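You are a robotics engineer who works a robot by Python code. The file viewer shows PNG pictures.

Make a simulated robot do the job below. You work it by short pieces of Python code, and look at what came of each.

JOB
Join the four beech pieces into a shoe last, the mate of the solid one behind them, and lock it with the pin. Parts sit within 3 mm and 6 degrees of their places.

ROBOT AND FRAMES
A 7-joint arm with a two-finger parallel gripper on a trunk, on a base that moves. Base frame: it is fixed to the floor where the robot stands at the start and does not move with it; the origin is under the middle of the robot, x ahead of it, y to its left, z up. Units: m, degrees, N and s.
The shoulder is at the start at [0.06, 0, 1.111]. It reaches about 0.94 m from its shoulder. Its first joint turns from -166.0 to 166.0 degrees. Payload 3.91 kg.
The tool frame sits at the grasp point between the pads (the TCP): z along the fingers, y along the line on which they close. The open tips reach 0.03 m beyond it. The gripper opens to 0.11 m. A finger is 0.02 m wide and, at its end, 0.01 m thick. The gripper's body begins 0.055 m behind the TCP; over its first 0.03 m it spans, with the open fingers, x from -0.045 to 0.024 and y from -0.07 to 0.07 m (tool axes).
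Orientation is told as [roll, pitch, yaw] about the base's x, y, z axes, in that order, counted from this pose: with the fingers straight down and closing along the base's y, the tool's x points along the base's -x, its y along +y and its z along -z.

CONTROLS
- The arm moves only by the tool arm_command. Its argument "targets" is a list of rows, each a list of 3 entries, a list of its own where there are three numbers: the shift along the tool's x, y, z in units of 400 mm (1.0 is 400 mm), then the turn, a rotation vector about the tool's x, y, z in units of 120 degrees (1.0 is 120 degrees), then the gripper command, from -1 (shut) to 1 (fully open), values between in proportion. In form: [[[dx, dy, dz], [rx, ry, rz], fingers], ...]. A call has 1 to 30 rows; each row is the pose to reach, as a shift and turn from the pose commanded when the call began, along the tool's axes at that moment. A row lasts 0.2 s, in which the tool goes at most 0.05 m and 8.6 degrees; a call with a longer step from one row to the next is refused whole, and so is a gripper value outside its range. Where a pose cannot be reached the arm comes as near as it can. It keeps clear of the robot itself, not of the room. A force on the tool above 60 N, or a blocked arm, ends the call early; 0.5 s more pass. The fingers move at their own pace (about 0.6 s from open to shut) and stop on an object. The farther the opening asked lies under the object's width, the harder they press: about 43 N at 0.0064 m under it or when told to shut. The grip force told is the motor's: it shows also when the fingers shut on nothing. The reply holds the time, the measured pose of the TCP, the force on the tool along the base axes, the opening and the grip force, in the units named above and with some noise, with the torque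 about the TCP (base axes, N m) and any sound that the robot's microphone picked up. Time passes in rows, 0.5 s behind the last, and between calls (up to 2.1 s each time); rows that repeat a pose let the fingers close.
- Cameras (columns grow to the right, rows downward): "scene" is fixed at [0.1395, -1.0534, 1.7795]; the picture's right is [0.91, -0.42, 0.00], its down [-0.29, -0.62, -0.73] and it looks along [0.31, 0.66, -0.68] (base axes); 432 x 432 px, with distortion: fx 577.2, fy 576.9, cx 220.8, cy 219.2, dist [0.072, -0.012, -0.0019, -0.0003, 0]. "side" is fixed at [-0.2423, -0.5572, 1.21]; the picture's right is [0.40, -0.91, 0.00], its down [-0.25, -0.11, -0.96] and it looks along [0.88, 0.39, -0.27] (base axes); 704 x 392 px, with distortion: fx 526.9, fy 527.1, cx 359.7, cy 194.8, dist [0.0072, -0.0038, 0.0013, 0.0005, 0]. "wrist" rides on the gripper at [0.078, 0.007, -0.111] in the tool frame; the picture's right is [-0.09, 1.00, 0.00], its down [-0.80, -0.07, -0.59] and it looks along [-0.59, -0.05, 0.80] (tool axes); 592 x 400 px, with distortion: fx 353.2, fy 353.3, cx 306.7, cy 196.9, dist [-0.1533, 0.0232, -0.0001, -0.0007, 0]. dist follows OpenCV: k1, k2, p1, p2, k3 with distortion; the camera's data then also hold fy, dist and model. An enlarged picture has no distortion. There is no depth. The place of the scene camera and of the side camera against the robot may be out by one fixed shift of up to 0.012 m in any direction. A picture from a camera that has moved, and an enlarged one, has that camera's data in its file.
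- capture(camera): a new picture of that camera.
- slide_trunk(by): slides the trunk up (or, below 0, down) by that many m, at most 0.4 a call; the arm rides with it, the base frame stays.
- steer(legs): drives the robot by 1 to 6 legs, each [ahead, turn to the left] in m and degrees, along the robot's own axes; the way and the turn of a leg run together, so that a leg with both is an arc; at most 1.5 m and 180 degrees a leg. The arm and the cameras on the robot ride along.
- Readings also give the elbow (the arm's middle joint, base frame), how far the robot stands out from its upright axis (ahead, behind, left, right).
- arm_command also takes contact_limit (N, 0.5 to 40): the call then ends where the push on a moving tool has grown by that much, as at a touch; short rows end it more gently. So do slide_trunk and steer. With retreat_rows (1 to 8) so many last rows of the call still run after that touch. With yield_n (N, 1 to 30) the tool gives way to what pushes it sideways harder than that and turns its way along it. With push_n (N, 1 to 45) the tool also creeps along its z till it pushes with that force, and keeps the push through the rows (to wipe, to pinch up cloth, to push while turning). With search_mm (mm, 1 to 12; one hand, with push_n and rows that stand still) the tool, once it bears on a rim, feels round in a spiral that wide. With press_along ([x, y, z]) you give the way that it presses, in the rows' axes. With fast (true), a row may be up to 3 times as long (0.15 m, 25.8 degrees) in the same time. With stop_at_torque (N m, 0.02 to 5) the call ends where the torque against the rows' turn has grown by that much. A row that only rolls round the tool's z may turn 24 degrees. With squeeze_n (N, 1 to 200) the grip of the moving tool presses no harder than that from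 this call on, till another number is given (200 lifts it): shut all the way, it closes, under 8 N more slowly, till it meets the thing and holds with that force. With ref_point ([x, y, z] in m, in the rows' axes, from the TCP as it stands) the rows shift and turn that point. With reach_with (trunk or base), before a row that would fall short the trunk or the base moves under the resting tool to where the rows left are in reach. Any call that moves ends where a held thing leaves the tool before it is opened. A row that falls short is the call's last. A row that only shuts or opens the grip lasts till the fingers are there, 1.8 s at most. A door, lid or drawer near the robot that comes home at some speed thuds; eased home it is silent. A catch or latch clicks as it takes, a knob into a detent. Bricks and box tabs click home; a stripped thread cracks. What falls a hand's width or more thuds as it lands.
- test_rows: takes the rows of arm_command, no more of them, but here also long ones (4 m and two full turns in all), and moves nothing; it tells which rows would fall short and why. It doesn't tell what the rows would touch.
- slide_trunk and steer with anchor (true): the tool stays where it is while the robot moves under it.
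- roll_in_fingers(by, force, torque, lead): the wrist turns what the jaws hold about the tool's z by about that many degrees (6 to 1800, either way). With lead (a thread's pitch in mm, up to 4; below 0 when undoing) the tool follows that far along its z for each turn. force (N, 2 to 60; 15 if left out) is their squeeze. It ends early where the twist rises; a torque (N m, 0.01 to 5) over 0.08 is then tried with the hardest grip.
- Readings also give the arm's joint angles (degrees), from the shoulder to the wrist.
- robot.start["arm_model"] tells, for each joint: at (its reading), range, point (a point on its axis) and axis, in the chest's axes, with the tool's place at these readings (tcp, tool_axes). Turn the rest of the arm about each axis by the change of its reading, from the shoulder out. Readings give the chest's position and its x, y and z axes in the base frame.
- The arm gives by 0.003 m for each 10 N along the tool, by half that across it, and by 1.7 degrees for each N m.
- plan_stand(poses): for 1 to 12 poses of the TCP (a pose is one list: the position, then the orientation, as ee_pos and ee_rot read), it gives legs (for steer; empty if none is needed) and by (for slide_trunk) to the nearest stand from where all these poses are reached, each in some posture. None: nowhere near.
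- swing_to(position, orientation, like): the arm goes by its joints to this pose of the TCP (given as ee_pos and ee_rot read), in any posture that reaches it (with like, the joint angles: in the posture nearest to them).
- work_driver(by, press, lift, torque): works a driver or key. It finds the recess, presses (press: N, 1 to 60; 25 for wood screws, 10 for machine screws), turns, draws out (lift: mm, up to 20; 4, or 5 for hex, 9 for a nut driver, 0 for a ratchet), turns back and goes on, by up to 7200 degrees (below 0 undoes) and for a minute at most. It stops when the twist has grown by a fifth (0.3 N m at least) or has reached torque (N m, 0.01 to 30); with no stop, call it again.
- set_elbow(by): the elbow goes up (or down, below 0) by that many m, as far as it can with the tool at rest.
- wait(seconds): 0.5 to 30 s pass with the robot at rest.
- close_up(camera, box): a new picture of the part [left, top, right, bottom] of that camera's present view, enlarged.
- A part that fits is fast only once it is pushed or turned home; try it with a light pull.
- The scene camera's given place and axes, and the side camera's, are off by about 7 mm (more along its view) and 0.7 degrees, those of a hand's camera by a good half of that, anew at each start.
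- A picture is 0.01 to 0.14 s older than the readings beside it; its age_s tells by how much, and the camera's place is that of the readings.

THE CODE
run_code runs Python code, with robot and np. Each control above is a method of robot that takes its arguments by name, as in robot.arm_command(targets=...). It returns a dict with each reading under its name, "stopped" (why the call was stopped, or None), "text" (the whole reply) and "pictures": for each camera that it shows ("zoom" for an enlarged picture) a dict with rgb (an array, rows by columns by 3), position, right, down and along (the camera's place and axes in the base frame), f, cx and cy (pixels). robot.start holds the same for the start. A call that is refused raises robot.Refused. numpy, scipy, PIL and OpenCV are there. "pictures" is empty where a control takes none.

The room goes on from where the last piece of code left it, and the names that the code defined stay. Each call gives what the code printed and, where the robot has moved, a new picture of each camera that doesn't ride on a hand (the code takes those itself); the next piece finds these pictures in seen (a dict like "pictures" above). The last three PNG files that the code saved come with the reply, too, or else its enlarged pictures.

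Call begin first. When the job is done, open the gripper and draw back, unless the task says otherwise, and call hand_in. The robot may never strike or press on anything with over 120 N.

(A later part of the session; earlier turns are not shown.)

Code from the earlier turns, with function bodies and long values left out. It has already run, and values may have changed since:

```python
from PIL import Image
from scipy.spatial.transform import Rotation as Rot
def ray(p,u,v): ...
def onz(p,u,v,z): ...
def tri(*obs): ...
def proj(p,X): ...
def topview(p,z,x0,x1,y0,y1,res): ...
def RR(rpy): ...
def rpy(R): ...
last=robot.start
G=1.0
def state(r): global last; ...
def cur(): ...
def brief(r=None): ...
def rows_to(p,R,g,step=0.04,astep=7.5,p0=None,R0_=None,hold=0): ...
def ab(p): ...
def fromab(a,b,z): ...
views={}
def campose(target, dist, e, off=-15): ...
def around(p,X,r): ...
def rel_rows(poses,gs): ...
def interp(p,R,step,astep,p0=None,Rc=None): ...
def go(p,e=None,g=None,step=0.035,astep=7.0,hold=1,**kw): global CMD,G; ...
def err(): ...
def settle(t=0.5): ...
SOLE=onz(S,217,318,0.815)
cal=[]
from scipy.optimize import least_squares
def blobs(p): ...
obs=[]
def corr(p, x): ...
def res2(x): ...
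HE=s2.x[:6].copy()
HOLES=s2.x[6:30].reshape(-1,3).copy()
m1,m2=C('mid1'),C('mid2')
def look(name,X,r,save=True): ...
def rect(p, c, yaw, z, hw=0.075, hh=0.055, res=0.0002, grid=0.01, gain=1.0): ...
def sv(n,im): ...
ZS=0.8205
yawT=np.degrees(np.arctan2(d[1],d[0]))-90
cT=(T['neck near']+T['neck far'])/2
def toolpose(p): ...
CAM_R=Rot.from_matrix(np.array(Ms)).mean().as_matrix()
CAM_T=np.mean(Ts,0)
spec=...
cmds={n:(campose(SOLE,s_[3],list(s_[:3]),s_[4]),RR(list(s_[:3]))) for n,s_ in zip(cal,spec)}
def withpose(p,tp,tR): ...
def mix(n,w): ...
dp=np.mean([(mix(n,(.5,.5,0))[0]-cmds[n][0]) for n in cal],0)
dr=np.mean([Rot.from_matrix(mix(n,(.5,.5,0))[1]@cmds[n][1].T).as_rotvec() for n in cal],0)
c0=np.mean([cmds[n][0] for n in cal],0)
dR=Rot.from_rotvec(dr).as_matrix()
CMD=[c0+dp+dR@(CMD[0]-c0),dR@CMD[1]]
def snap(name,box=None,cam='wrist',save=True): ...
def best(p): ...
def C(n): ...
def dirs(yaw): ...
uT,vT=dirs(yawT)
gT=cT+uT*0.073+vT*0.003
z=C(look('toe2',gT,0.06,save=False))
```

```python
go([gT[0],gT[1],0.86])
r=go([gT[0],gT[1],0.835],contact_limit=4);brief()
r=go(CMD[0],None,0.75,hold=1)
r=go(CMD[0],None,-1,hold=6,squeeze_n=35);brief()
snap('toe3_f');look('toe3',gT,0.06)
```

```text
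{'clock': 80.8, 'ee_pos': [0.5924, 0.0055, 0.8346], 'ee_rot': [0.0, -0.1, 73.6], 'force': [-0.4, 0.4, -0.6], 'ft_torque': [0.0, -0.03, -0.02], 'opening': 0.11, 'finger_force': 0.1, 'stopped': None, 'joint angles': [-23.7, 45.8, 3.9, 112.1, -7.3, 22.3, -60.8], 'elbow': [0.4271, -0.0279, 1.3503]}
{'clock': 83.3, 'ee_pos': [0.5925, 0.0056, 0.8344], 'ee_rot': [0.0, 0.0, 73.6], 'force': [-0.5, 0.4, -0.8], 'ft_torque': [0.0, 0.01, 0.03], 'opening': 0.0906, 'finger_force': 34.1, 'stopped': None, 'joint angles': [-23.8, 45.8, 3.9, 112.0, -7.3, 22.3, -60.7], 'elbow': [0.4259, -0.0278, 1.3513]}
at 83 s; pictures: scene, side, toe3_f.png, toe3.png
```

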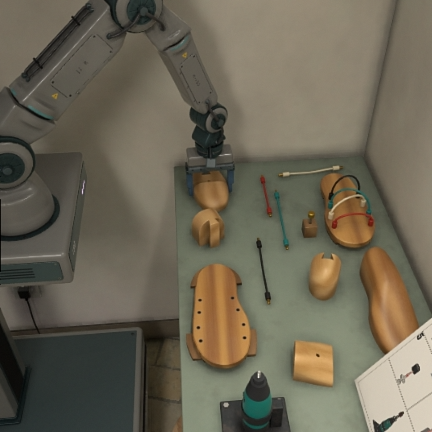

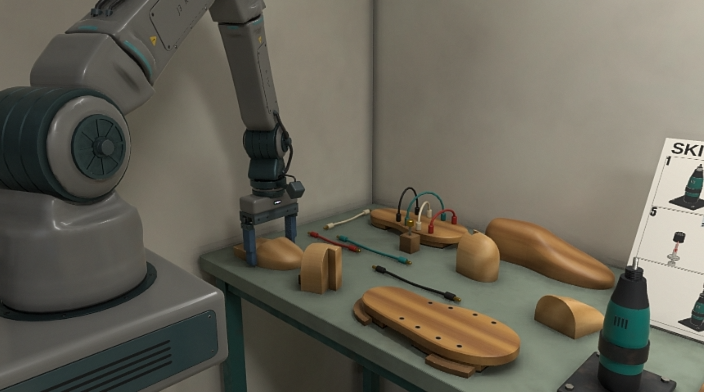

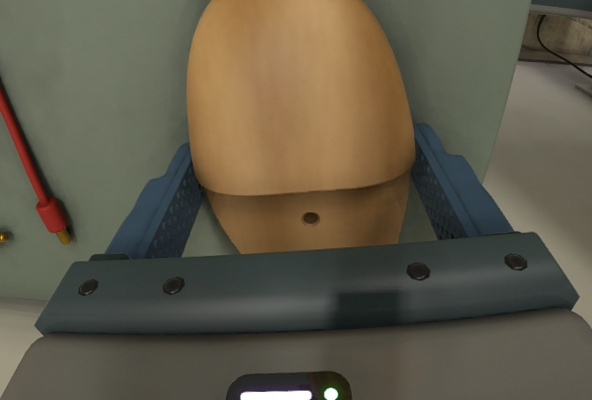

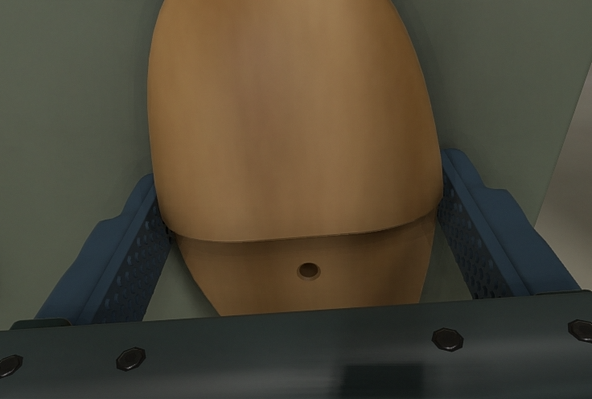

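```python
go([gT[0],gT[1],0.85],step=0.008,hold=3);brief()
go([gT[0],gT[1],0.935],step=0.02);
YA=69.6
pT=fromab(0.58,0.205,0.935);print(pT)
go(fromab(0.58,0.19,0.935),[0,0,-20],astep=6);brief()
go(fromab(0.58,0.19,0.935),[0,0,YA-180],astep=6,hold=3);brief()
snap('toe4_f')
snap('s',[180,90,400,310],cam='side')
```

```text
{'clock': 84.4, 'ee_pos': [0.5936, 0.0046, 0.8508], 'ee_rot': [0.0, -0.1, 73.6], 'force': [-0.9, 0.7, -3.0], 'ft_torque': [0.01, -0.01, 0.01], 'opening': 0.0906, 'finger_force': 34.2, 'stopped': None, 'joint angles': [-23.4, 43.8, 4.3, 112.5, -7.2, 24.0, -60.9], 'elbow': [0.4237, -0.0287, 1.3606]}
[ 0.6151 -0.01    0.935 ]
{'clock': 89.6, 'ee_pos': [0.6108, -0.0233, 0.9342], 'ee_rot': [0.1, -0.1, -20.1], 'force': [-0.3, 0.8, -1.7], 'ft_torque': [-0.01, 0.01, 0.02], 'opening': 0.0906, 'finger_force': 34.2, 'stopped': None, 'joint angles': [-38.2, 35.9, -19.0, 110.2, 18.7, 36.8, 7.2], 'elbow': [0.373, 0.0138, 1.3974]}
{'clock': 93.7, 'ee_pos': [0.6102, -0.0231, 0.9344], 'ee_rot': [0.0, -0.2, -110.5], 'force': [-0.2, 0.5, -2.6], 'ft_torque': [0.0, 0.01, -0.03], 'opening': 0.0906, 'finger_force': 34.5, 'stopped': None, 'joint angles': [-54.3, 41.6, -40.6, 110.2, 39.1, 43.0, 81.1], 'elbow': [0.3706, 0.0836, 1.3736]}
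at 94 s; pictures: scene, side, toe4_f.png, s.png
```

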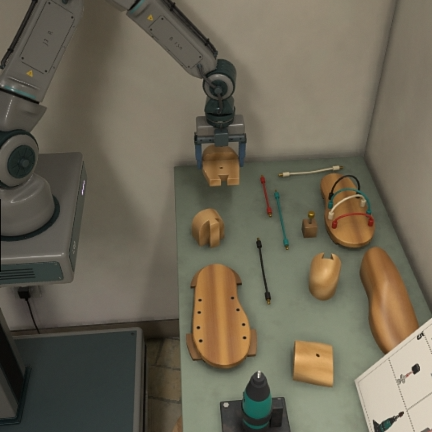

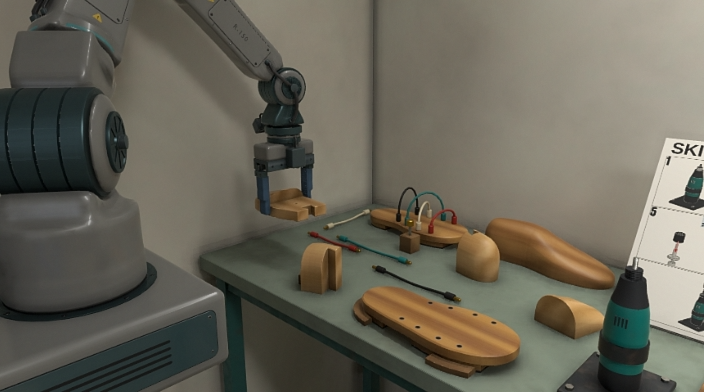

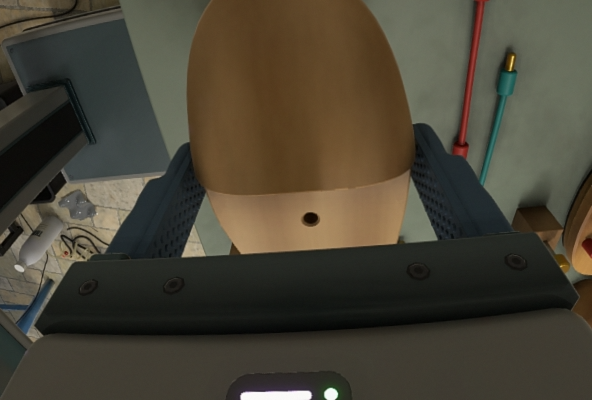

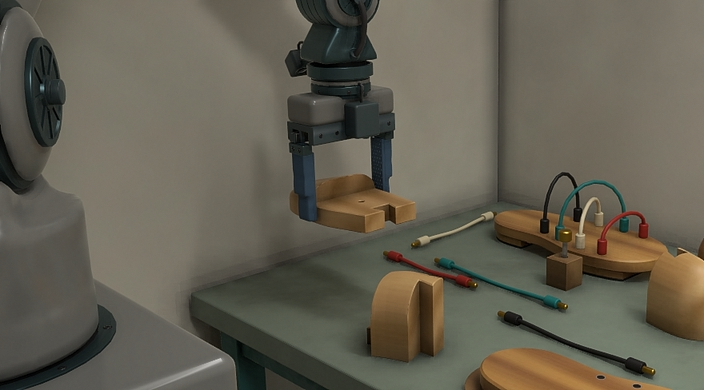

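```python
print(last['stands out'])
go([pT[0],pT[1],0.845],step=0.02,hold=2);brief();print(last['stands out'],ab(last['elbow']))
r=go([pT[0],pT[1],0.832],step=0.002,hold=2,contact_limit=4);brief()
print(r['text'])
```

```text
[0.561, 0.251, 0.293, 0.258]
{'clock': 95.3, 'ee_pos': [0.6139, -0.0114, 0.8452], 'ee_rot': [0.0, -0.1, -110.5], 'force': [-0.5, -0.3, -2.9], 'ft_torque': [-0.01, -0.03, 0.03], 'opening': 0.0906, 'finger_force': 34.2, 'stopped': None, 'joint angles': [-49.5, 51.2, -31.9, 108.3, 46.4, 34.4, 77.4], 'elbow': [0.414, 0.0882, 1.324]}
[0.561, 0.251, 0.308, 0.258] [0.3573 0.227 ]
STOP stopped in row 9: the force on the tool changed by as much as was asked; the commanded pose now lies on the row's line, as far along as the tool got
{'clock': 97.5, 'ee_pos': [0.6162, -0.0101, 0.8349], 'ee_rot': [-0.1, -0.2, -110.5], 'force': [0.0, 0.5, -1.9], 'ft_torque': [-0.02, -0.01, -0.03], 'opening': 0.0906, 'finger_force': 34.5, 'stopped': "stopped in row 9: the force on the tool changed by as much as was asked; the commanded pose now lies on the row's line, as far along as the tool got", 'joint angles': [-48.8, 52.3, -30.9, 107.9, 47.1, 33.5, 76.9], 'elbow': [0.4218, 0.0834, 1.3172]}
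clock: 97.5
ee_pos: [0.6162, -0.0101, 0.8349]
ee_rot: [-0.1, -0.2, -110.5]
force: [0.0, 0.5, -1.9]
mean force: [0.54, -0.34, 1.68]
ft_torque: [-0.02, -0.01, -0.03]
opening: 0.0906
finger_force: 34.5
joint angles: [-48.8, 52.3, -30.9, 107.9, 47.1, 33.5, 76.9]
elbow: [0.4218, 0.0834, 1.3172]
joints allow a turn about the tool's z of: [110.0, -340.0]
trunk travel left (down, up): [-0.556, 0.054]
robot x, y, heading: [0.0765, -0.0308, -20.3]
stands out: [0.561, 0.251, 0.309, 0.258]
chest position: [0.0749, -0.0274, 1.1113]
chest axes: [[0.9375, -0.348, -0.0002], [0.348, 0.9375, -0.0002], [0.0003, 0.0001, 1.0]]
stopped in row 9: the force on the tool changed by as much as was asked; the commanded pose now lies on the row's line, as far along as the tool got
at 97 s; pictures: scene, side
```

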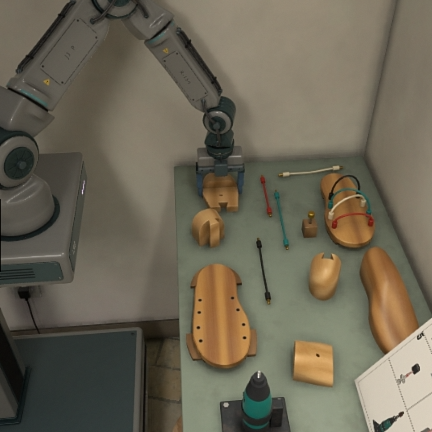

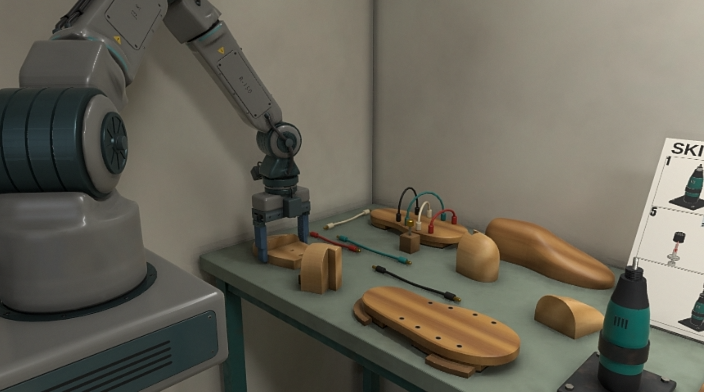

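```python
CMD=[np.array([pT[0],pT[1],0.8348]),RR([0,0,YA-180])]
def go(p,e=None,g=None,step=0.035,astep=7.0,hold=1,**kw):
    global G,CMD
    if g is not None: G=g
    R=CMD[1] if e is None else (RR(e) if np.shape(e)==(3,) else e)
    ps=interp(p,R,step,astep);ps=ps+[ps[-1]]*hold
    while ps:
        ch,ps=ps[:30],ps[30:]
        r=state(robot.arm_command(targets=rel_rows(ch,[G]*len(ch)),**kw))
        if r['stopped']:
            print('STOP',r['stopped'])
            d=ch[-1][0]-CMD[0]
            if "row's line" in r['stopped'] and np.linalg.norm(d)>1e-6 and np.allclose(ch[-1][1],CMD[1],atol=1e-4):
                d/=np.linalg.norm(d);CMD=[CMD[0]+d*np.dot(cur()[0]-CMD[0],d),CMD[1]]
            else: CMD=list(cur())
            return r
        CMD=[ch[-1][0].copy(),ch[-1][1].copy()]
    return r
def up(z,**kw): return go([CMD[0][0],CMD[0][1],z],**kw)
go(CMD[0],None,1.0,hold=4);brief()
up(0.93,step=0.02)
uA,vA=dirs(YA)
GR=pT-uA*0.073;GR[2]=0.819
e=[0,18,YA-180];p=campose(GR+uA*0.01,0.25,e,-15);print(p,ab(p))
go(p+[0,0,0.01],e);settle();brief();print(last['stands out'])
z=C(look('toe5',GR+uA*0.02,0.045));snap('toe5_f')
```

```text
{'clock': 98.8, 'ee_pos': [0.6163, -0.01, 0.8348], 'ee_rot': [-0.1, -0.2, -110.5], 'force': [0.2, -0.6, 0.3], 'ft_torque': [0.0, -0.02, 0.0], 'opening': 0.1102, 'finger_force': 0.2, 'stopped': None, 'joint angles': [-48.8, 52.4, -30.9, 107.8, 47.1, 33.5, 76.9], 'elbow': [0.4218, 0.0834, 1.3172]}
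[ 0.5852 -0.0927  0.9388] [0.5808 0.1171]
{'clock': 102.1, 'ee_pos': [0.5867, -0.092, 0.9481], 'ee_rot': [0.1, 17.7, -110.3], 'force': [0.2, -0.3, -0.6], 'ft_torque': [-0.02, 0.01, 0.01], 'opening': 0.1102, 'finger_force': 0.1, 'stopped': None, 'joint angles': [-30.1, 33.6, -28.3, 117.2, 52.0, 43.5, 53.9], 'elbow': [0.3685, -0.0276, 1.4082]}
[0.572, 0.251, 0.258, 0.258]
at 102 s; pictures: scene, side, toe5.png, toe5_f.png
```

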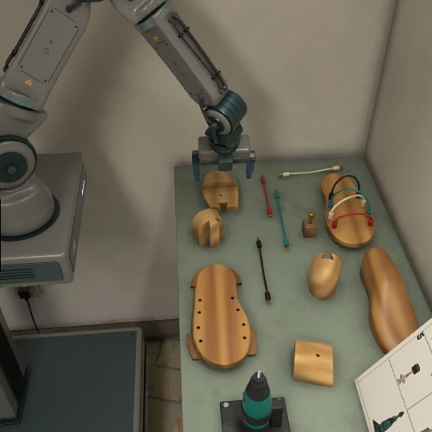

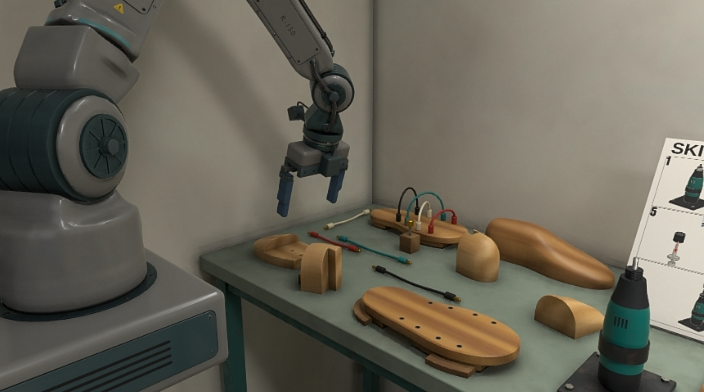

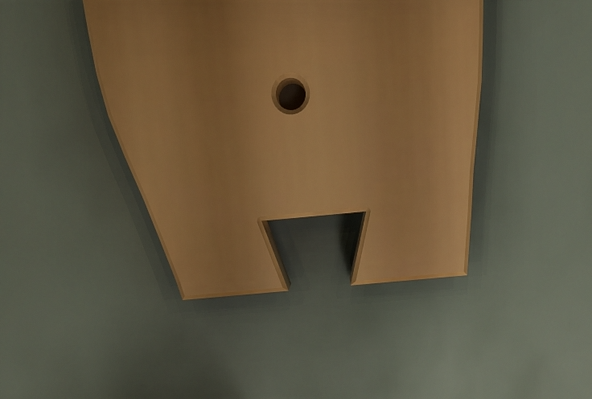

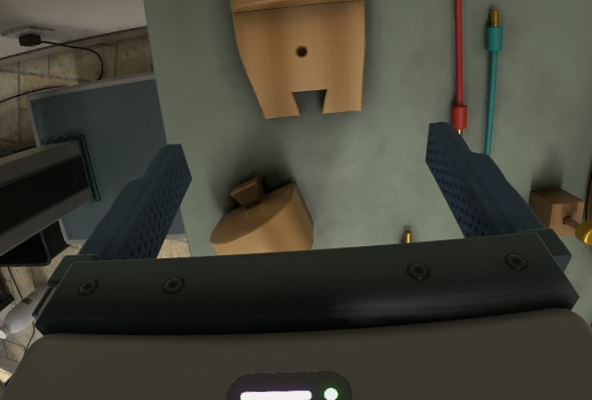

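```python
MID=np.array([0.522,-0.141,0.83])
e=[0,0,-20];p=campose(GR,0.24,e,-10);p[2]=max(p[2],0.945);print(p,ab(p))
go(p,e);settle()
look('toe6',GR+uA*0.015,0.04);look('mid3',MID,0.05,save=False)
e=[0,0,80];p=campose(MID,0.25,e,-12);print(p,ab(p))
go(p,e);settle();brief()
look('mid4',MID+[0,-0.01,0.01],0.05);look('toe7',GR+uA*0.015,0.04)
```

```text
[ 0.5634 -0.0666  0.945 ] [0.5513 0.134 ]
[ 0.5157 -0.1656  0.9465] [0.5411 0.0246]
{'clock': 109.6, 'ee_pos': [0.5145, -0.1652, 0.946], 'ee_rot': [0.0, -0.1, 79.9], 'force': [0.2, -0.7, -0.7], 'ft_torque': [0.0, 0.03, 0.0], 'opening': 0.1102, 'finger_force': 0.1, 'stopped': None, 'joint angles': [-0.3, 25.7, 3.7, 125.1, -3.1, 29.3, -93.9], 'elbow': [0.3183, -0.1177, 1.4349]}
at 110 s; pictures: scene, side, toe6.png, mid4.png, toe7.png
```

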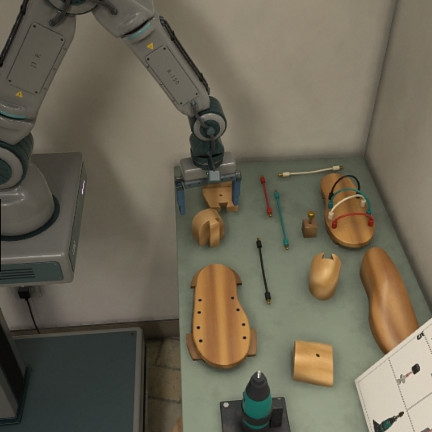

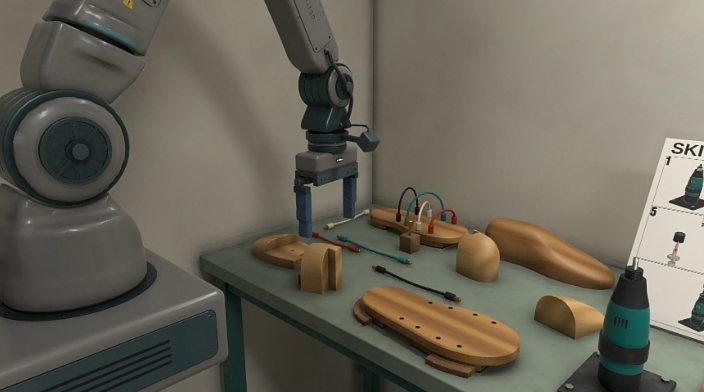

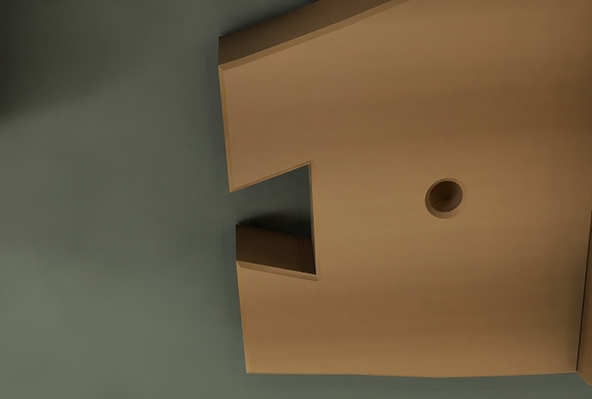

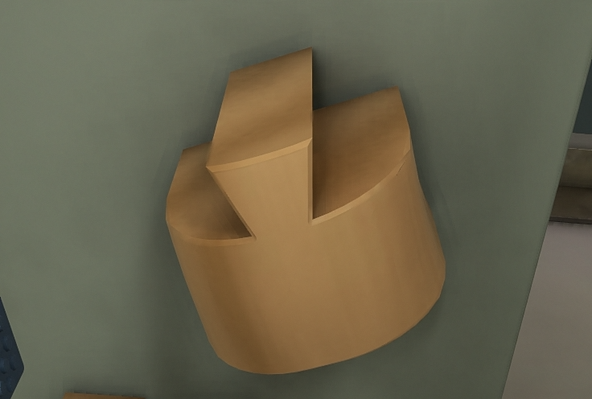

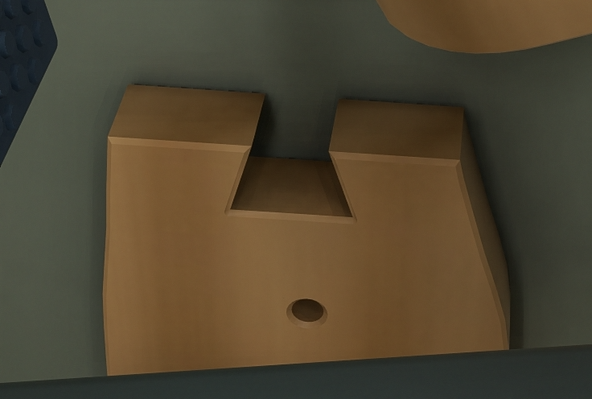

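```python
t5,t6,t7=C('toe5'),C('toe6'),C('toe7')
TF={'cn':[(182,300),(219,67),(461,159)],'cf':[(467,276),(246,374),(108,137)],'nn':[(288,291),(230,193),(329,152)],'nf':[(351,285),(236,260),(251,146)],'rn':[(262,221),(310,165),(352,216)],'rf':[(365,212),(315,274),(231,209)],'hole':[(291,96),(445,198),(307,312)]}
TP={}
for k,v in TF.items():
    X,r_=tri(*[(c,*uv) for c,uv in zip((t5,t6,t7),v)]);TP[k]=X;print(k,X,np.round(np.array(r_)*1000,2))
print('bottom',tri((t6,219,37),(t7,463,106)),tri((t6,236,224),(t7,265,93)))
d=TP['cn']-TP['cf'];YT=np.degrees(np.arctan2(d[1],d[0]))-90;print(YT)
uA,vA=dirs(YT);OT=(TP['nn']+TP['nf'])/2
for k in TP: print(k,(np.array([np.dot(TP[k]-OT,uA),np.dot(TP[k]-OT,vA),TP[k][2]])*1000).round(1))
m4=C('mid4');m3=C('mid3')
print('tall tip -x',tri((m1,20,227),(m4,312,138)));print('tall tip +x',tri((m1,75,319),(m2,33,311),(m4,206,165)))
print('tall neck -x',tri((m1,93,212),(m4,313,220)));print('tall neck +x',tri((m1,123,267),(m2,50,267),(m4,251,236)))
for uv in [(312,47),(231,71),(399,88),(184,149)]: print(onz(m4,*uv,0.80))
for uv in [(267,95),(381,277)]: print(onz(m2,*uv,0.80))
sv('a',m3['rgb'])
```

```text
cn [ 0.5611 -0.0663  0.8194] [0.61 0.64 0.97]
cf [ 0.6269 -0.0907  0.82  ] [0.81 0.32 0.81]
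nn [ 0.5858 -0.0754  0.8198] [0.76 0.33 0.77]
nf [ 0.6004 -0.0807  0.8195] [0.76 0.23 0.71]
rn [ 0.5873 -0.058   0.8195] [0.61 0.36 0.83]
rf [ 0.6106 -0.0666  0.8197] [0.71 0.2  0.74]
hole [ 0.6056 -0.0356  0.8204] [0.86 0.34 0.82]
bottom (array([ 0.561 , -0.066 ,  0.8011]), [0.00044724311591302977, 0.0004472431159130293]) (array([ 0.6001, -0.0804,  0.8013]), [0.00044932854650657847, 0.0004493285465065014])
69.60842979800634
cn [ -0.1  34.1 819.4]
cf [ -0.1 -36.1 820. ]
nn [ -0.    7.8 819.8]
nf [  0.   -7.8 819.5]
rn [ 16.8  12.5 819.5]
rf [ 16.8 -12.4 819.7]
hole [ 44.2   3.1 820.4]
tall tip -x (array([ 0.5107, -0.1799,  0.874 ]), [0.0004111980840316239, 0.0004111980840316574])
tall tip +x (array([ 0.5346, -0.1796,  0.8727]), [0.0003697414224872361, 0.00029157148391811415, 0.00032041677029603276])
tall neck -x (array([ 0.5151, -0.1627,  0.876 ]), [0.00035992292319761226, 0.00035992292319774263])
tall neck +x (array([ 0.5289, -0.1627,  0.8769]), [0.00043131449355994543, 0.00035359602039754056, 0.0003607515142547991])
[ 0.5101 -0.18    0.8   ]
[ 0.5341 -0.1798  0.8   ]
[ 0.4889 -0.1625  0.8   ]
[ 0.5548 -0.1621  0.8   ]
[ 0.4877 -0.1237  0.8   ]
[ 0.5575 -0.1229  0.8   ]
at 110 s; pictures: a.png
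```

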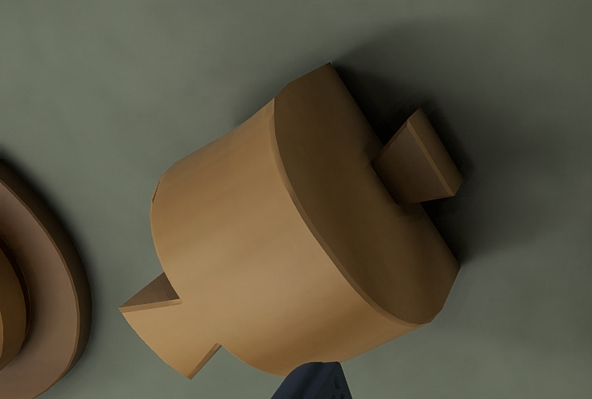

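```python
gM=np.array([0.5222,-0.1425,0.842])
up(0.96)
go([gM[0],gM[1],0.96],[0,0,-10])
go([gM[0],gM[1],0.93],[0,0,-91],g=0.8);settle();brief();print(err())
z=C(look('mid5',gM,0.05,save=False));snap('mid5_f')
sv('a',rect(z,gM,90,0.8195,gain=1.3))
```

```text
{'clock': 116.6, 'ee_pos': [0.5225, -0.1427, 0.9295], 'ee_rot': [-0.2, -0.1, -91.0], 'force': [0.7, -0.2, 0.0], 'ft_torque': [0.01, 0.07, -0.03], 'opening': 0.0988, 'finger_force': 0.0, 'stopped': None, 'joint angles': [-36.1, 32.6, -34.7, 125.1, 35.0, 32.3, 45.8], 'elbow': [0.3601, -0.0083, 1.4161]}
(array([ 0.3, -0.2, -0.5]), array([-0.1,  0.2, -0. ]))
at 117 s; pictures: scene, side, mid5_f.png, a.png
```

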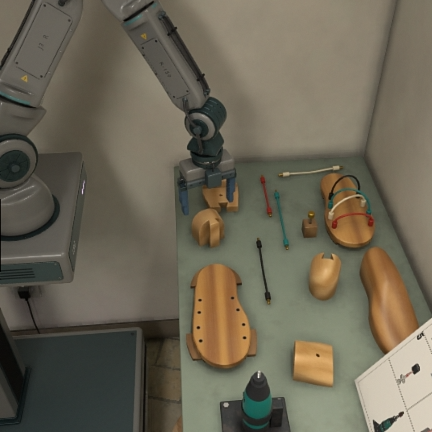

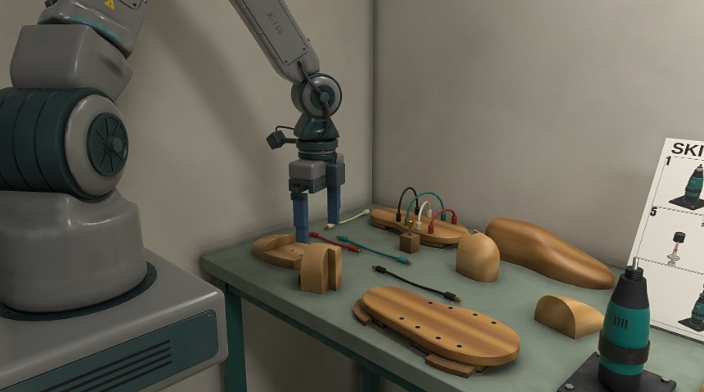

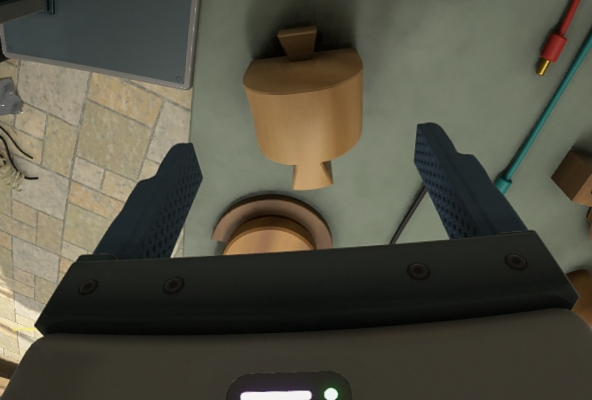

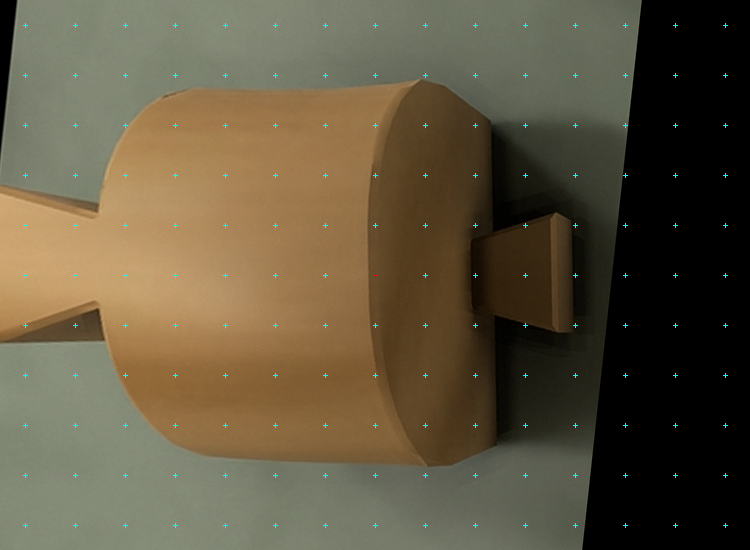

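```python
up(0.88,step=0.02)
r=up(0.841,contact_limit=4);brief()
go(CMD[0],None,0.42,hold=2)
go(CMD[0],None,-1,hold=7,squeeze_n=35);brief()
look('mid6',gM+[0,0.025,-0.025],0.03);snap('mid6_f')
```

```text
{'clock': 119.7, 'ee_pos': [0.5227, -0.143, 0.8402], 'ee_rot': [-0.2, -0.1, -91.0], 'force': [0.5, -0.1, 0.8], 'ft_torque': [-0.02, 0.01, 0.0], 'opening': 0.0988, 'finger_force': 0.0, 'stopped': None, 'joint angles': [-26.2, 43.2, -22.5, 124.2, 46.3, 21.2, 35.7], 'elbow': [0.4169, -0.0326, 1.3631]}
{'clock': 123.0, 'ee_pos': [0.5226, -0.1417, 0.8429], 'ee_rot': [-0.2, -0.1, -91.0], 'force': [0.3, -0.6, -0.1], 'ft_torque': [0.01, 0.04, -0.01], 'opening': 0.0675, 'finger_force': 33.7, 'stopped': None, 'joint angles': [-26.2, 43.1, -22.5, 124.4, 46.3, 21.1, 35.7], 'elbow': [0.4157, -0.0322, 1.366]}
at 123 s; pictures: scene, side, mid6.png, mid6_f.png
```

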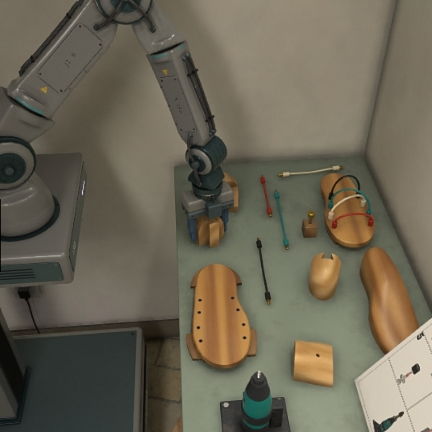

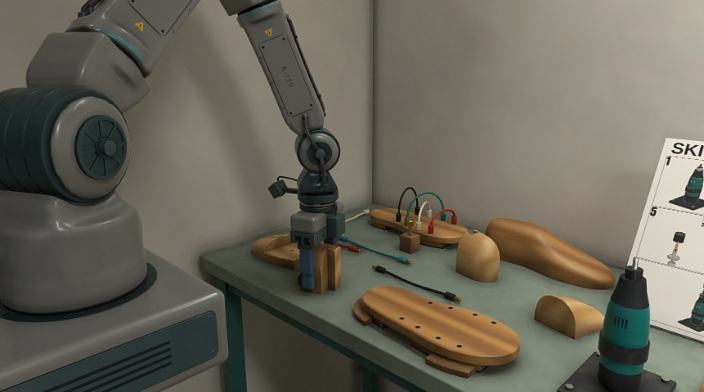

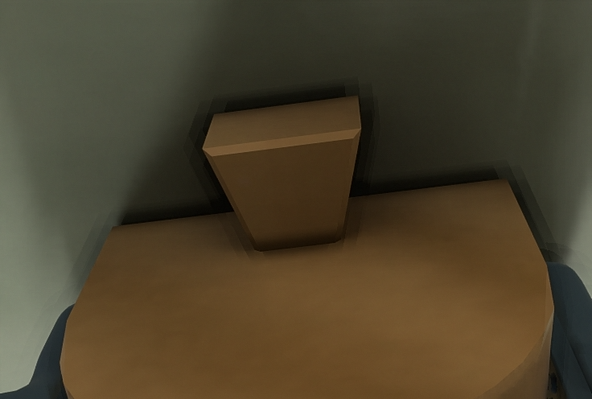

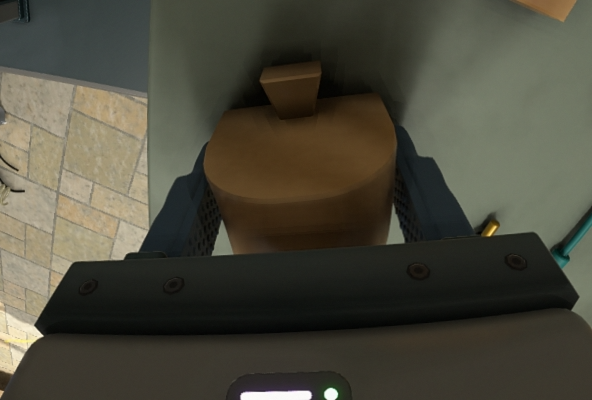

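```python
up(0.875,step=0.01,hold=3);brief()
box6=views['mid6']['box']
snap('mid7',box6)
m6=C('mid6');tp,tR=m6['tool'];print(tp,rpy(tR))
ZT=0.8005
pts=[onz(m6,214,113,ZT),onz(m6,357,96,ZT),onz(m6,112,226,ZT),onz(m6,508,179,ZT),onz(m6,203,149,ZT+0.019),onz(m6,361,129,ZT+0.019)]
print(np.array(pts));print(np.linalg.norm(pts[0]-pts[1]),np.linalg.norm(pts[4]-pts[5]),np.linalg.norm(pts[2]-pts[3]))
for a,b in [(0,1),(2,3),(4,5)]:
    d=pts[a]-pts[b];print(np.degrees(np.arctan2(d[1],d[0]))-90)
MH=[tR.T@(p-tp) for p in pts];print(np.array(MH))
```

```text
{'clock': 124.5, 'ee_pos': [0.5225, -0.1427, 0.8758], 'ee_rot': [-0.2, -0.1, -91.0], 'force': [-0.3, -0.4, -2.0], 'ft_torque': [-0.03, -0.02, 0.02], 'opening': 0.0675, 'finger_force': 33.7, 'stopped': None, 'joint angles': [-30.2, 39.0, -27.5, 125.1, 42.3, 25.5, 39.4], 'elbow': [0.3944, -0.022, 1.3845]}
[ 0.5224 -0.1425  0.8416] [ -0.1387  -0.061  -90.9542]
[[ 0.5089 -0.1056  0.8005]
 [ 0.533  -0.1054  0.8005]
 [ 0.4869 -0.1233  0.8005]
 [ 0.5581 -0.1222  0.8005]
 [ 0.5091 -0.1054  0.8195]
 [ 0.533  -0.105   0.8195]]
0.024101247951972916 0.023901118448779186 0.07122935352224224
-269.5974379255881
-269.1548480833434
-269.0229683147146
[[ 0.0367 -0.0141  0.0411]
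 [ 0.0373  0.01    0.041 ]
 [ 0.0187 -0.0357  0.0411]
 [ 0.0209  0.0355  0.041 ]
 [ 0.0368 -0.0139  0.0221]
 [ 0.0376  0.01    0.022 ]]
at 125 s; pictures: scene, side, mid7.png
```

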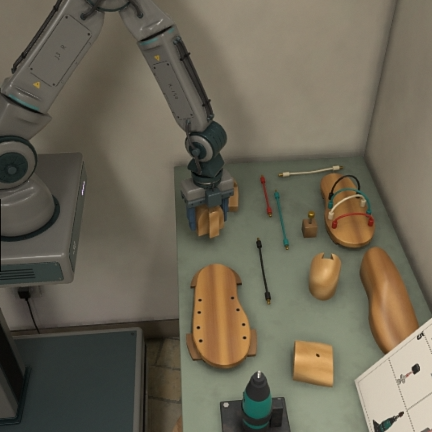

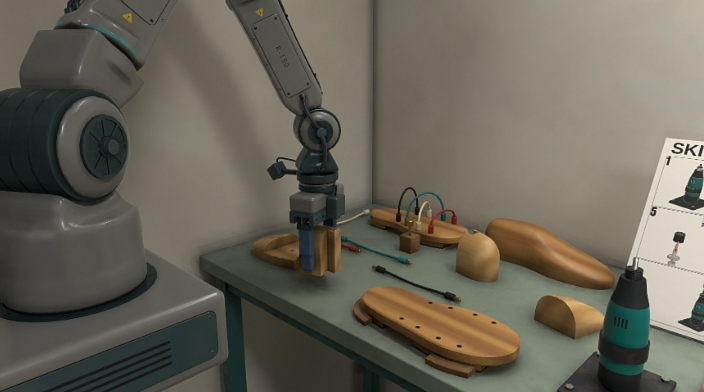

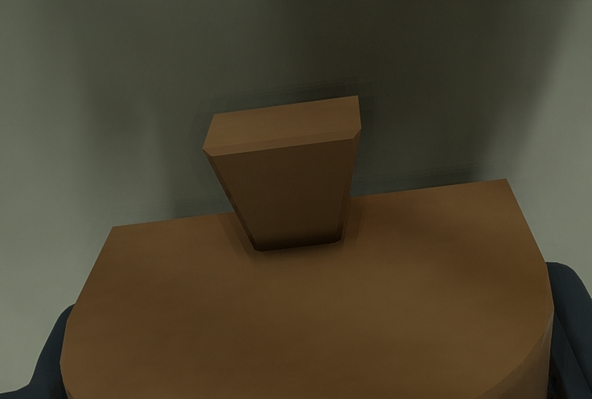

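```python
tipH=(MH[0]+MH[1])/2
psi=YT-181.8;Rm=RR([-0.1,0,psi])
tgt=OT+uA*(0.0168-0.0006);tgt[2]=ZT+0.024
pM=tgt-Rm@tipH;print(pM)
go([pM[0],pM[1],0.878],Rm,step=0.02)
up(pM[2],step=0.005,hold=2);settle();brief();print(err())
z=C(look('ins1',tgt-uA*0.008,0.028))
z=C(look('ins1b',tgt-uA*0.004,0.014))
```

```text
[ 0.5867 -0.0979  0.8655]
{'clock': 127.4, 'ee_pos': [0.5871, -0.0985, 0.8657], 'ee_rot': [-0.1, -0.2, -112.2], 'force': [0.8, 0.4, -1.6], 'ft_torque': [-0.01, 0.0, -0.01], 'opening': 0.0675, 'finger_force': 33.5, 'stopped': None, 'joint angles': [-40.9, 46.7, -33.5, 114.0, 46.4, 33.6, 67.1], 'elbow': [0.4213, 0.0392, 1.3447]}
(array([ 0.4, -0.6,  0.2]), array([-0.19,  0.08, -0.01]))
at 127 s; pictures: scene, side, ins1.png, ins1b.png
```

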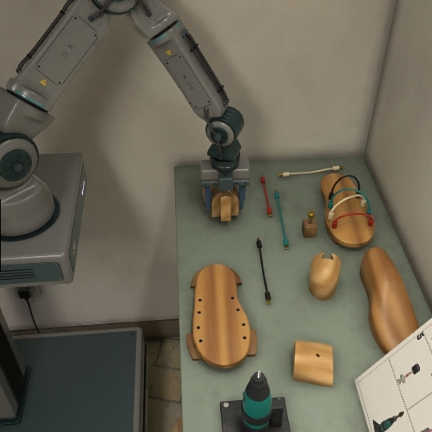

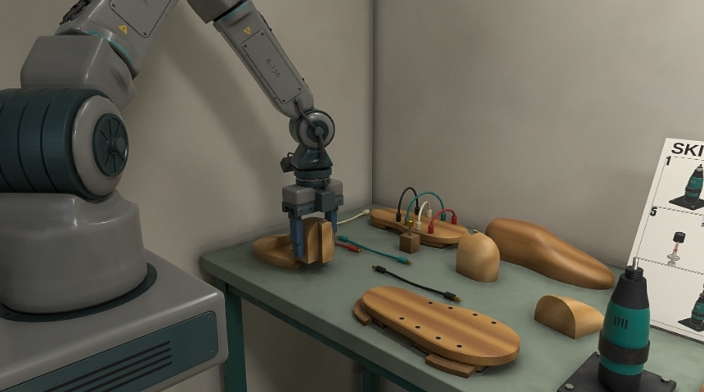

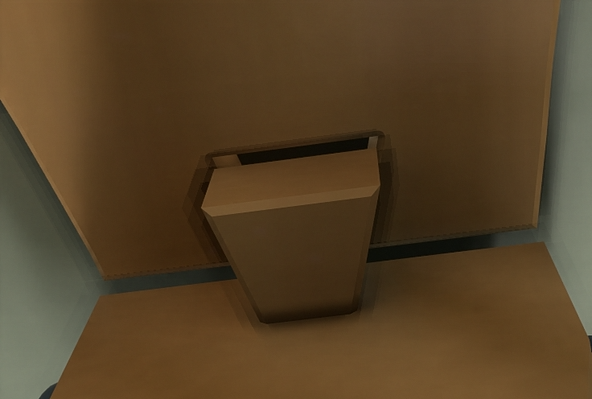

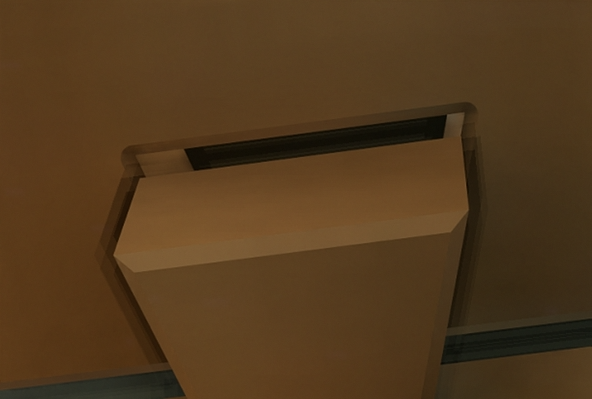

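```python
i1,i2=C('ins1'),C('ins1b');tp,tR=i2['tool']
zb=(tp+tR@tipH)[2];print(zb)
def loc(X): return (np.array([np.dot(X-OT,uA),np.dot(X-OT,vA)])*1000).round(2)
print('groove root',loc(onz(i2,136,154,0.8197)),loc(onz(i2,465,112,0.8197)))
print('tongue',loc(onz(i2,141,177,zb)),loc(onz(i2,461,137,zb)))
print('toe corners',loc(onz(i1,104,280,0.8197)),loc(onz(i1,538,229,0.8197)))
print('mid corners',loc(onz(i1,102,295,zb)),loc(onz(i1,543,242,zb)))
snap('s',[270,215,350,285],cam='side')
```

```text
0.8243120370563808
groove root [16.42 12.29] [ 16.4  -13.11]
tongue [15.93 11.53] [ 15.87 -12.61]
toe corners [-0.65 33.77] [ -0.83 -36.96]
mid corners [-1.36 33.41] [ -1.28 -36.99]
at 127 s; pictures: s.png
```

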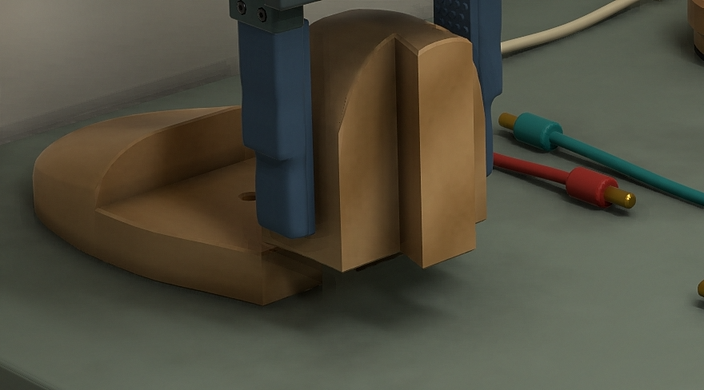

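```python
go(CMD[0]+vA*0.0001+[0,0,-0.010],step=0.001,hold=2,contact_limit=5);brief()
snap('ins2',views['ins1']['box'])
```

```text
{'clock': 130.2, 'ee_pos': [0.5867, -0.0971, 0.8545], 'ee_rot': [-0.1, -0.2, -112.2], 'force': [0.3, 0.6, -2.1], 'ft_torque': [-0.01, -0.01, 0.06], 'opening': 0.0675, 'finger_force': 33.9, 'stopped': None, 'joint angles': [-40.1, 47.7, -32.4, 113.9, 47.3, 32.5, 66.4], 'elbow': [0.422, 0.0346, 1.3392]}
at 130 s; pictures: scene, side, ins2.png
```

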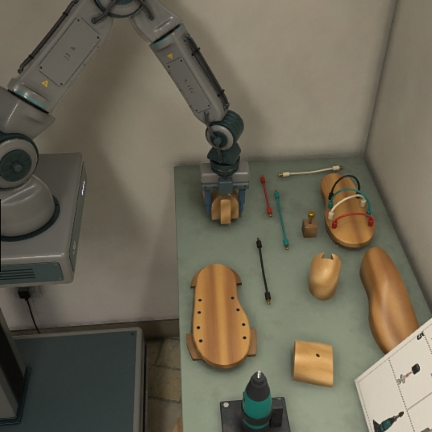

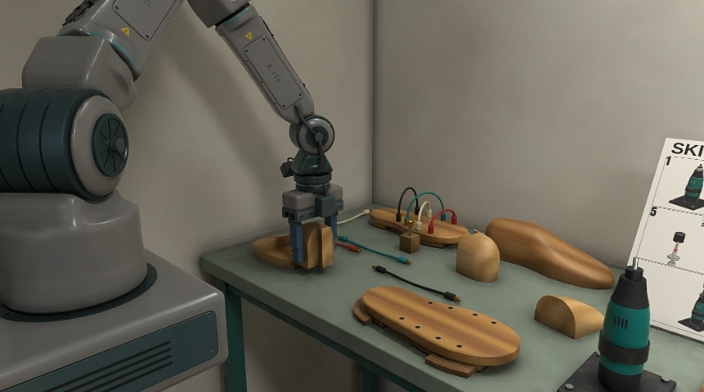

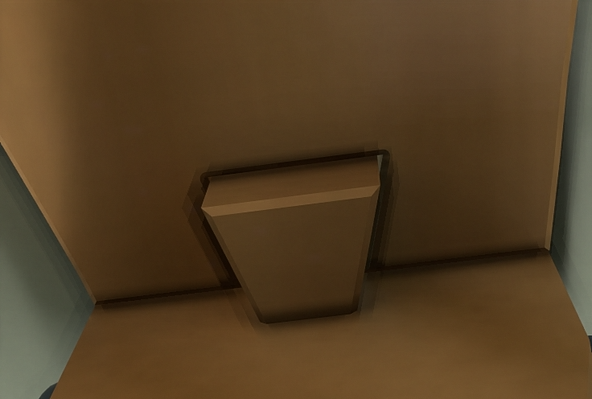

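```python
r=up(0.838,step=0.0015,hold=2,contact_limit=6);brief();print(r.get('mean force'),CMD[0]);print([l for l in r['text'].split('\n') if 'sound' in l or 'hear' in l])
snap('ins3',views['ins1']['box'])
snap('s',[270,215,350,285],cam='side')
```

```text
STOP stopped in row 12: the force on the tool changed by as much as was asked; the commanded pose now lies on the row's line, as far along as the tool got
{'clock': 133.2, 'ee_pos': [0.5865, -0.0974, 0.8406], 'ee_rot': [-0.2, -0.2, -112.2], 'force': [-0.7, 0.5, -1.6], 'ft_torque': [0.0, -0.02, -0.02], 'opening': 0.0675, 'finger_force': 33.9, 'stopped': "stopped in row 12: the force on the tool changed by as much as was asked; the commanded pose now lies on the row's line, as far along as the tool got", 'joint angles': [-39.0, 49.2, -30.9, 113.6, 48.4, 31.1, 65.4], 'elbow': [0.4282, 0.0336, 1.3332]}
None [ 0.5866 -0.0979  0.8406]
[]
at 133 s; pictures: scene, side, ins3.png, s.png
```

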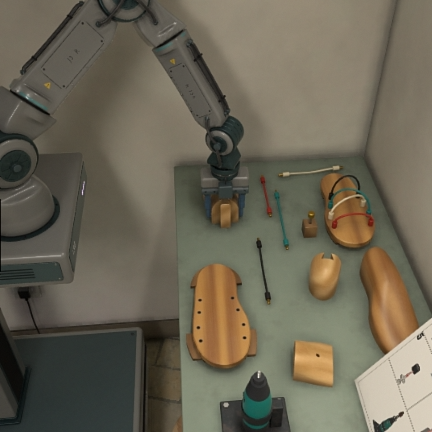

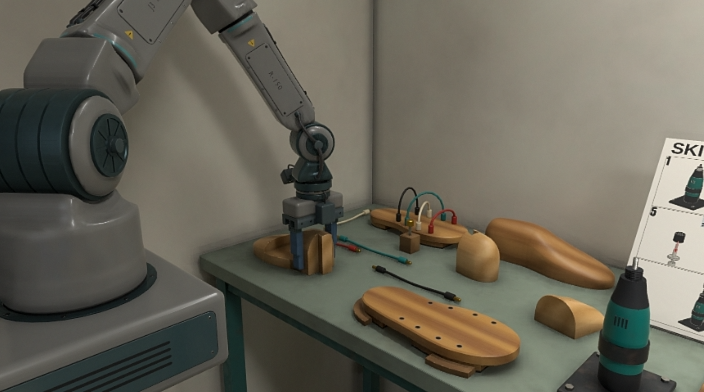

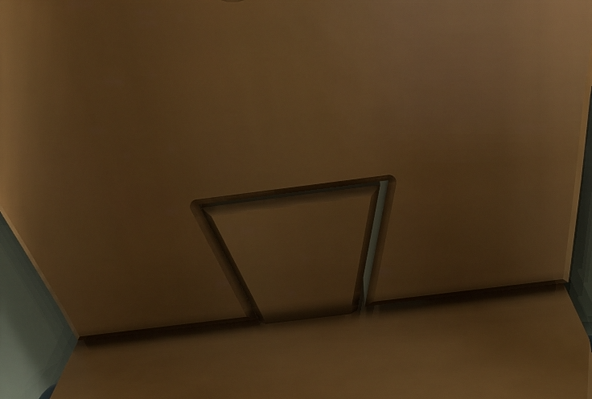

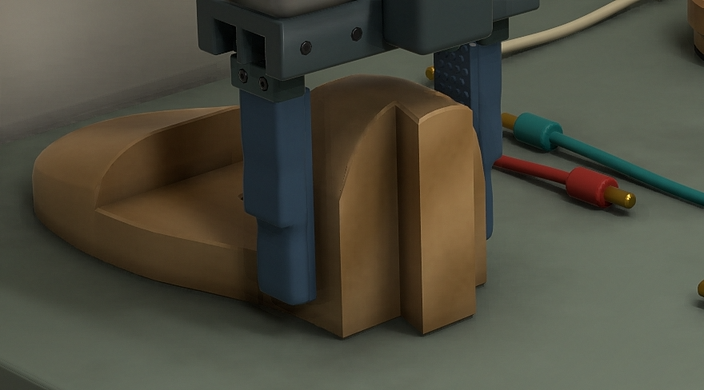

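```python
go(CMD[0],None,0.65,hold=4);brief()
up(0.95,step=0.02)
TT=OT-uA*0.05;TT[2]=0.874
e=[0,15,YA-180];p=campose(TT,0.21,e,-15);print(p,ab(p))
go(p,e);settle()
look('tt1',TT+uA*0.01,0.035)
e=[0,0,-20];p=campose(TT,0.21,e,-12);print(p,ab(p))
go(p,e);settle()
look('tt2',TT+uA*0.01,0.035)
h1,h2,h3=C('heel1'),C('heel2'),C('heel3')
a=onz(h2,185,186,ZT);b=onz(h2,382,111,ZT);print(a,b,onz(h3,289,52,ZT),onz(h2,256,161,ZT),onz(h2,303,141,ZT))
d=a-b;YH=np.degrees(np.arctan2(d[1],d[0]))-90;print(YH,np.linalg.norm(d))
OH=(onz(h2,256,161,ZT)+onz(h2,303,141,ZT))/2
uH,vH=dirs(YH)
sv('a',np.vstack([rect(h1,OH-uH*0.02,YH,0.84,hh=0.045,gain=1.2),rect(h3,OH-uH*0.02,YH,ZT,hh=0.045,gain=1.2)]))
```

```text
{'clock': 134.6, 'ee_pos': [0.5867, -0.0973, 0.8405], 'ee_rot': [-0.2, -0.2, -112.2], 'force': [-0.3, 0.4, -0.9], 'ft_torque': [0.0, -0.03, 0.04], 'opening': 0.0904, 'finger_force': 0.0, 'stopped': None, 'joint angles': [-39.0, 49.2, -30.9, 113.5, 48.4, 31.1, 65.4], 'elbow': [0.4282, 0.0336, 1.3332]}
[ 0.5672 -0.1464  0.9552] [0.5827 0.0605]
[ 0.5676 -0.1215  0.9541] [0.5743 0.084 ]
[ 0.6784 -0.3499  0.8005] [ 0.7331 -0.3863  0.8005] [ 0.6786 -0.3502  0.8005] [ 0.6982 -0.3638  0.8005] [ 0.7118 -0.3721  0.8005]
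56.42453291177978 0.0656870696533878
at 142 s; pictures: scene, side, tt1.png, tt2.png, a.png
```

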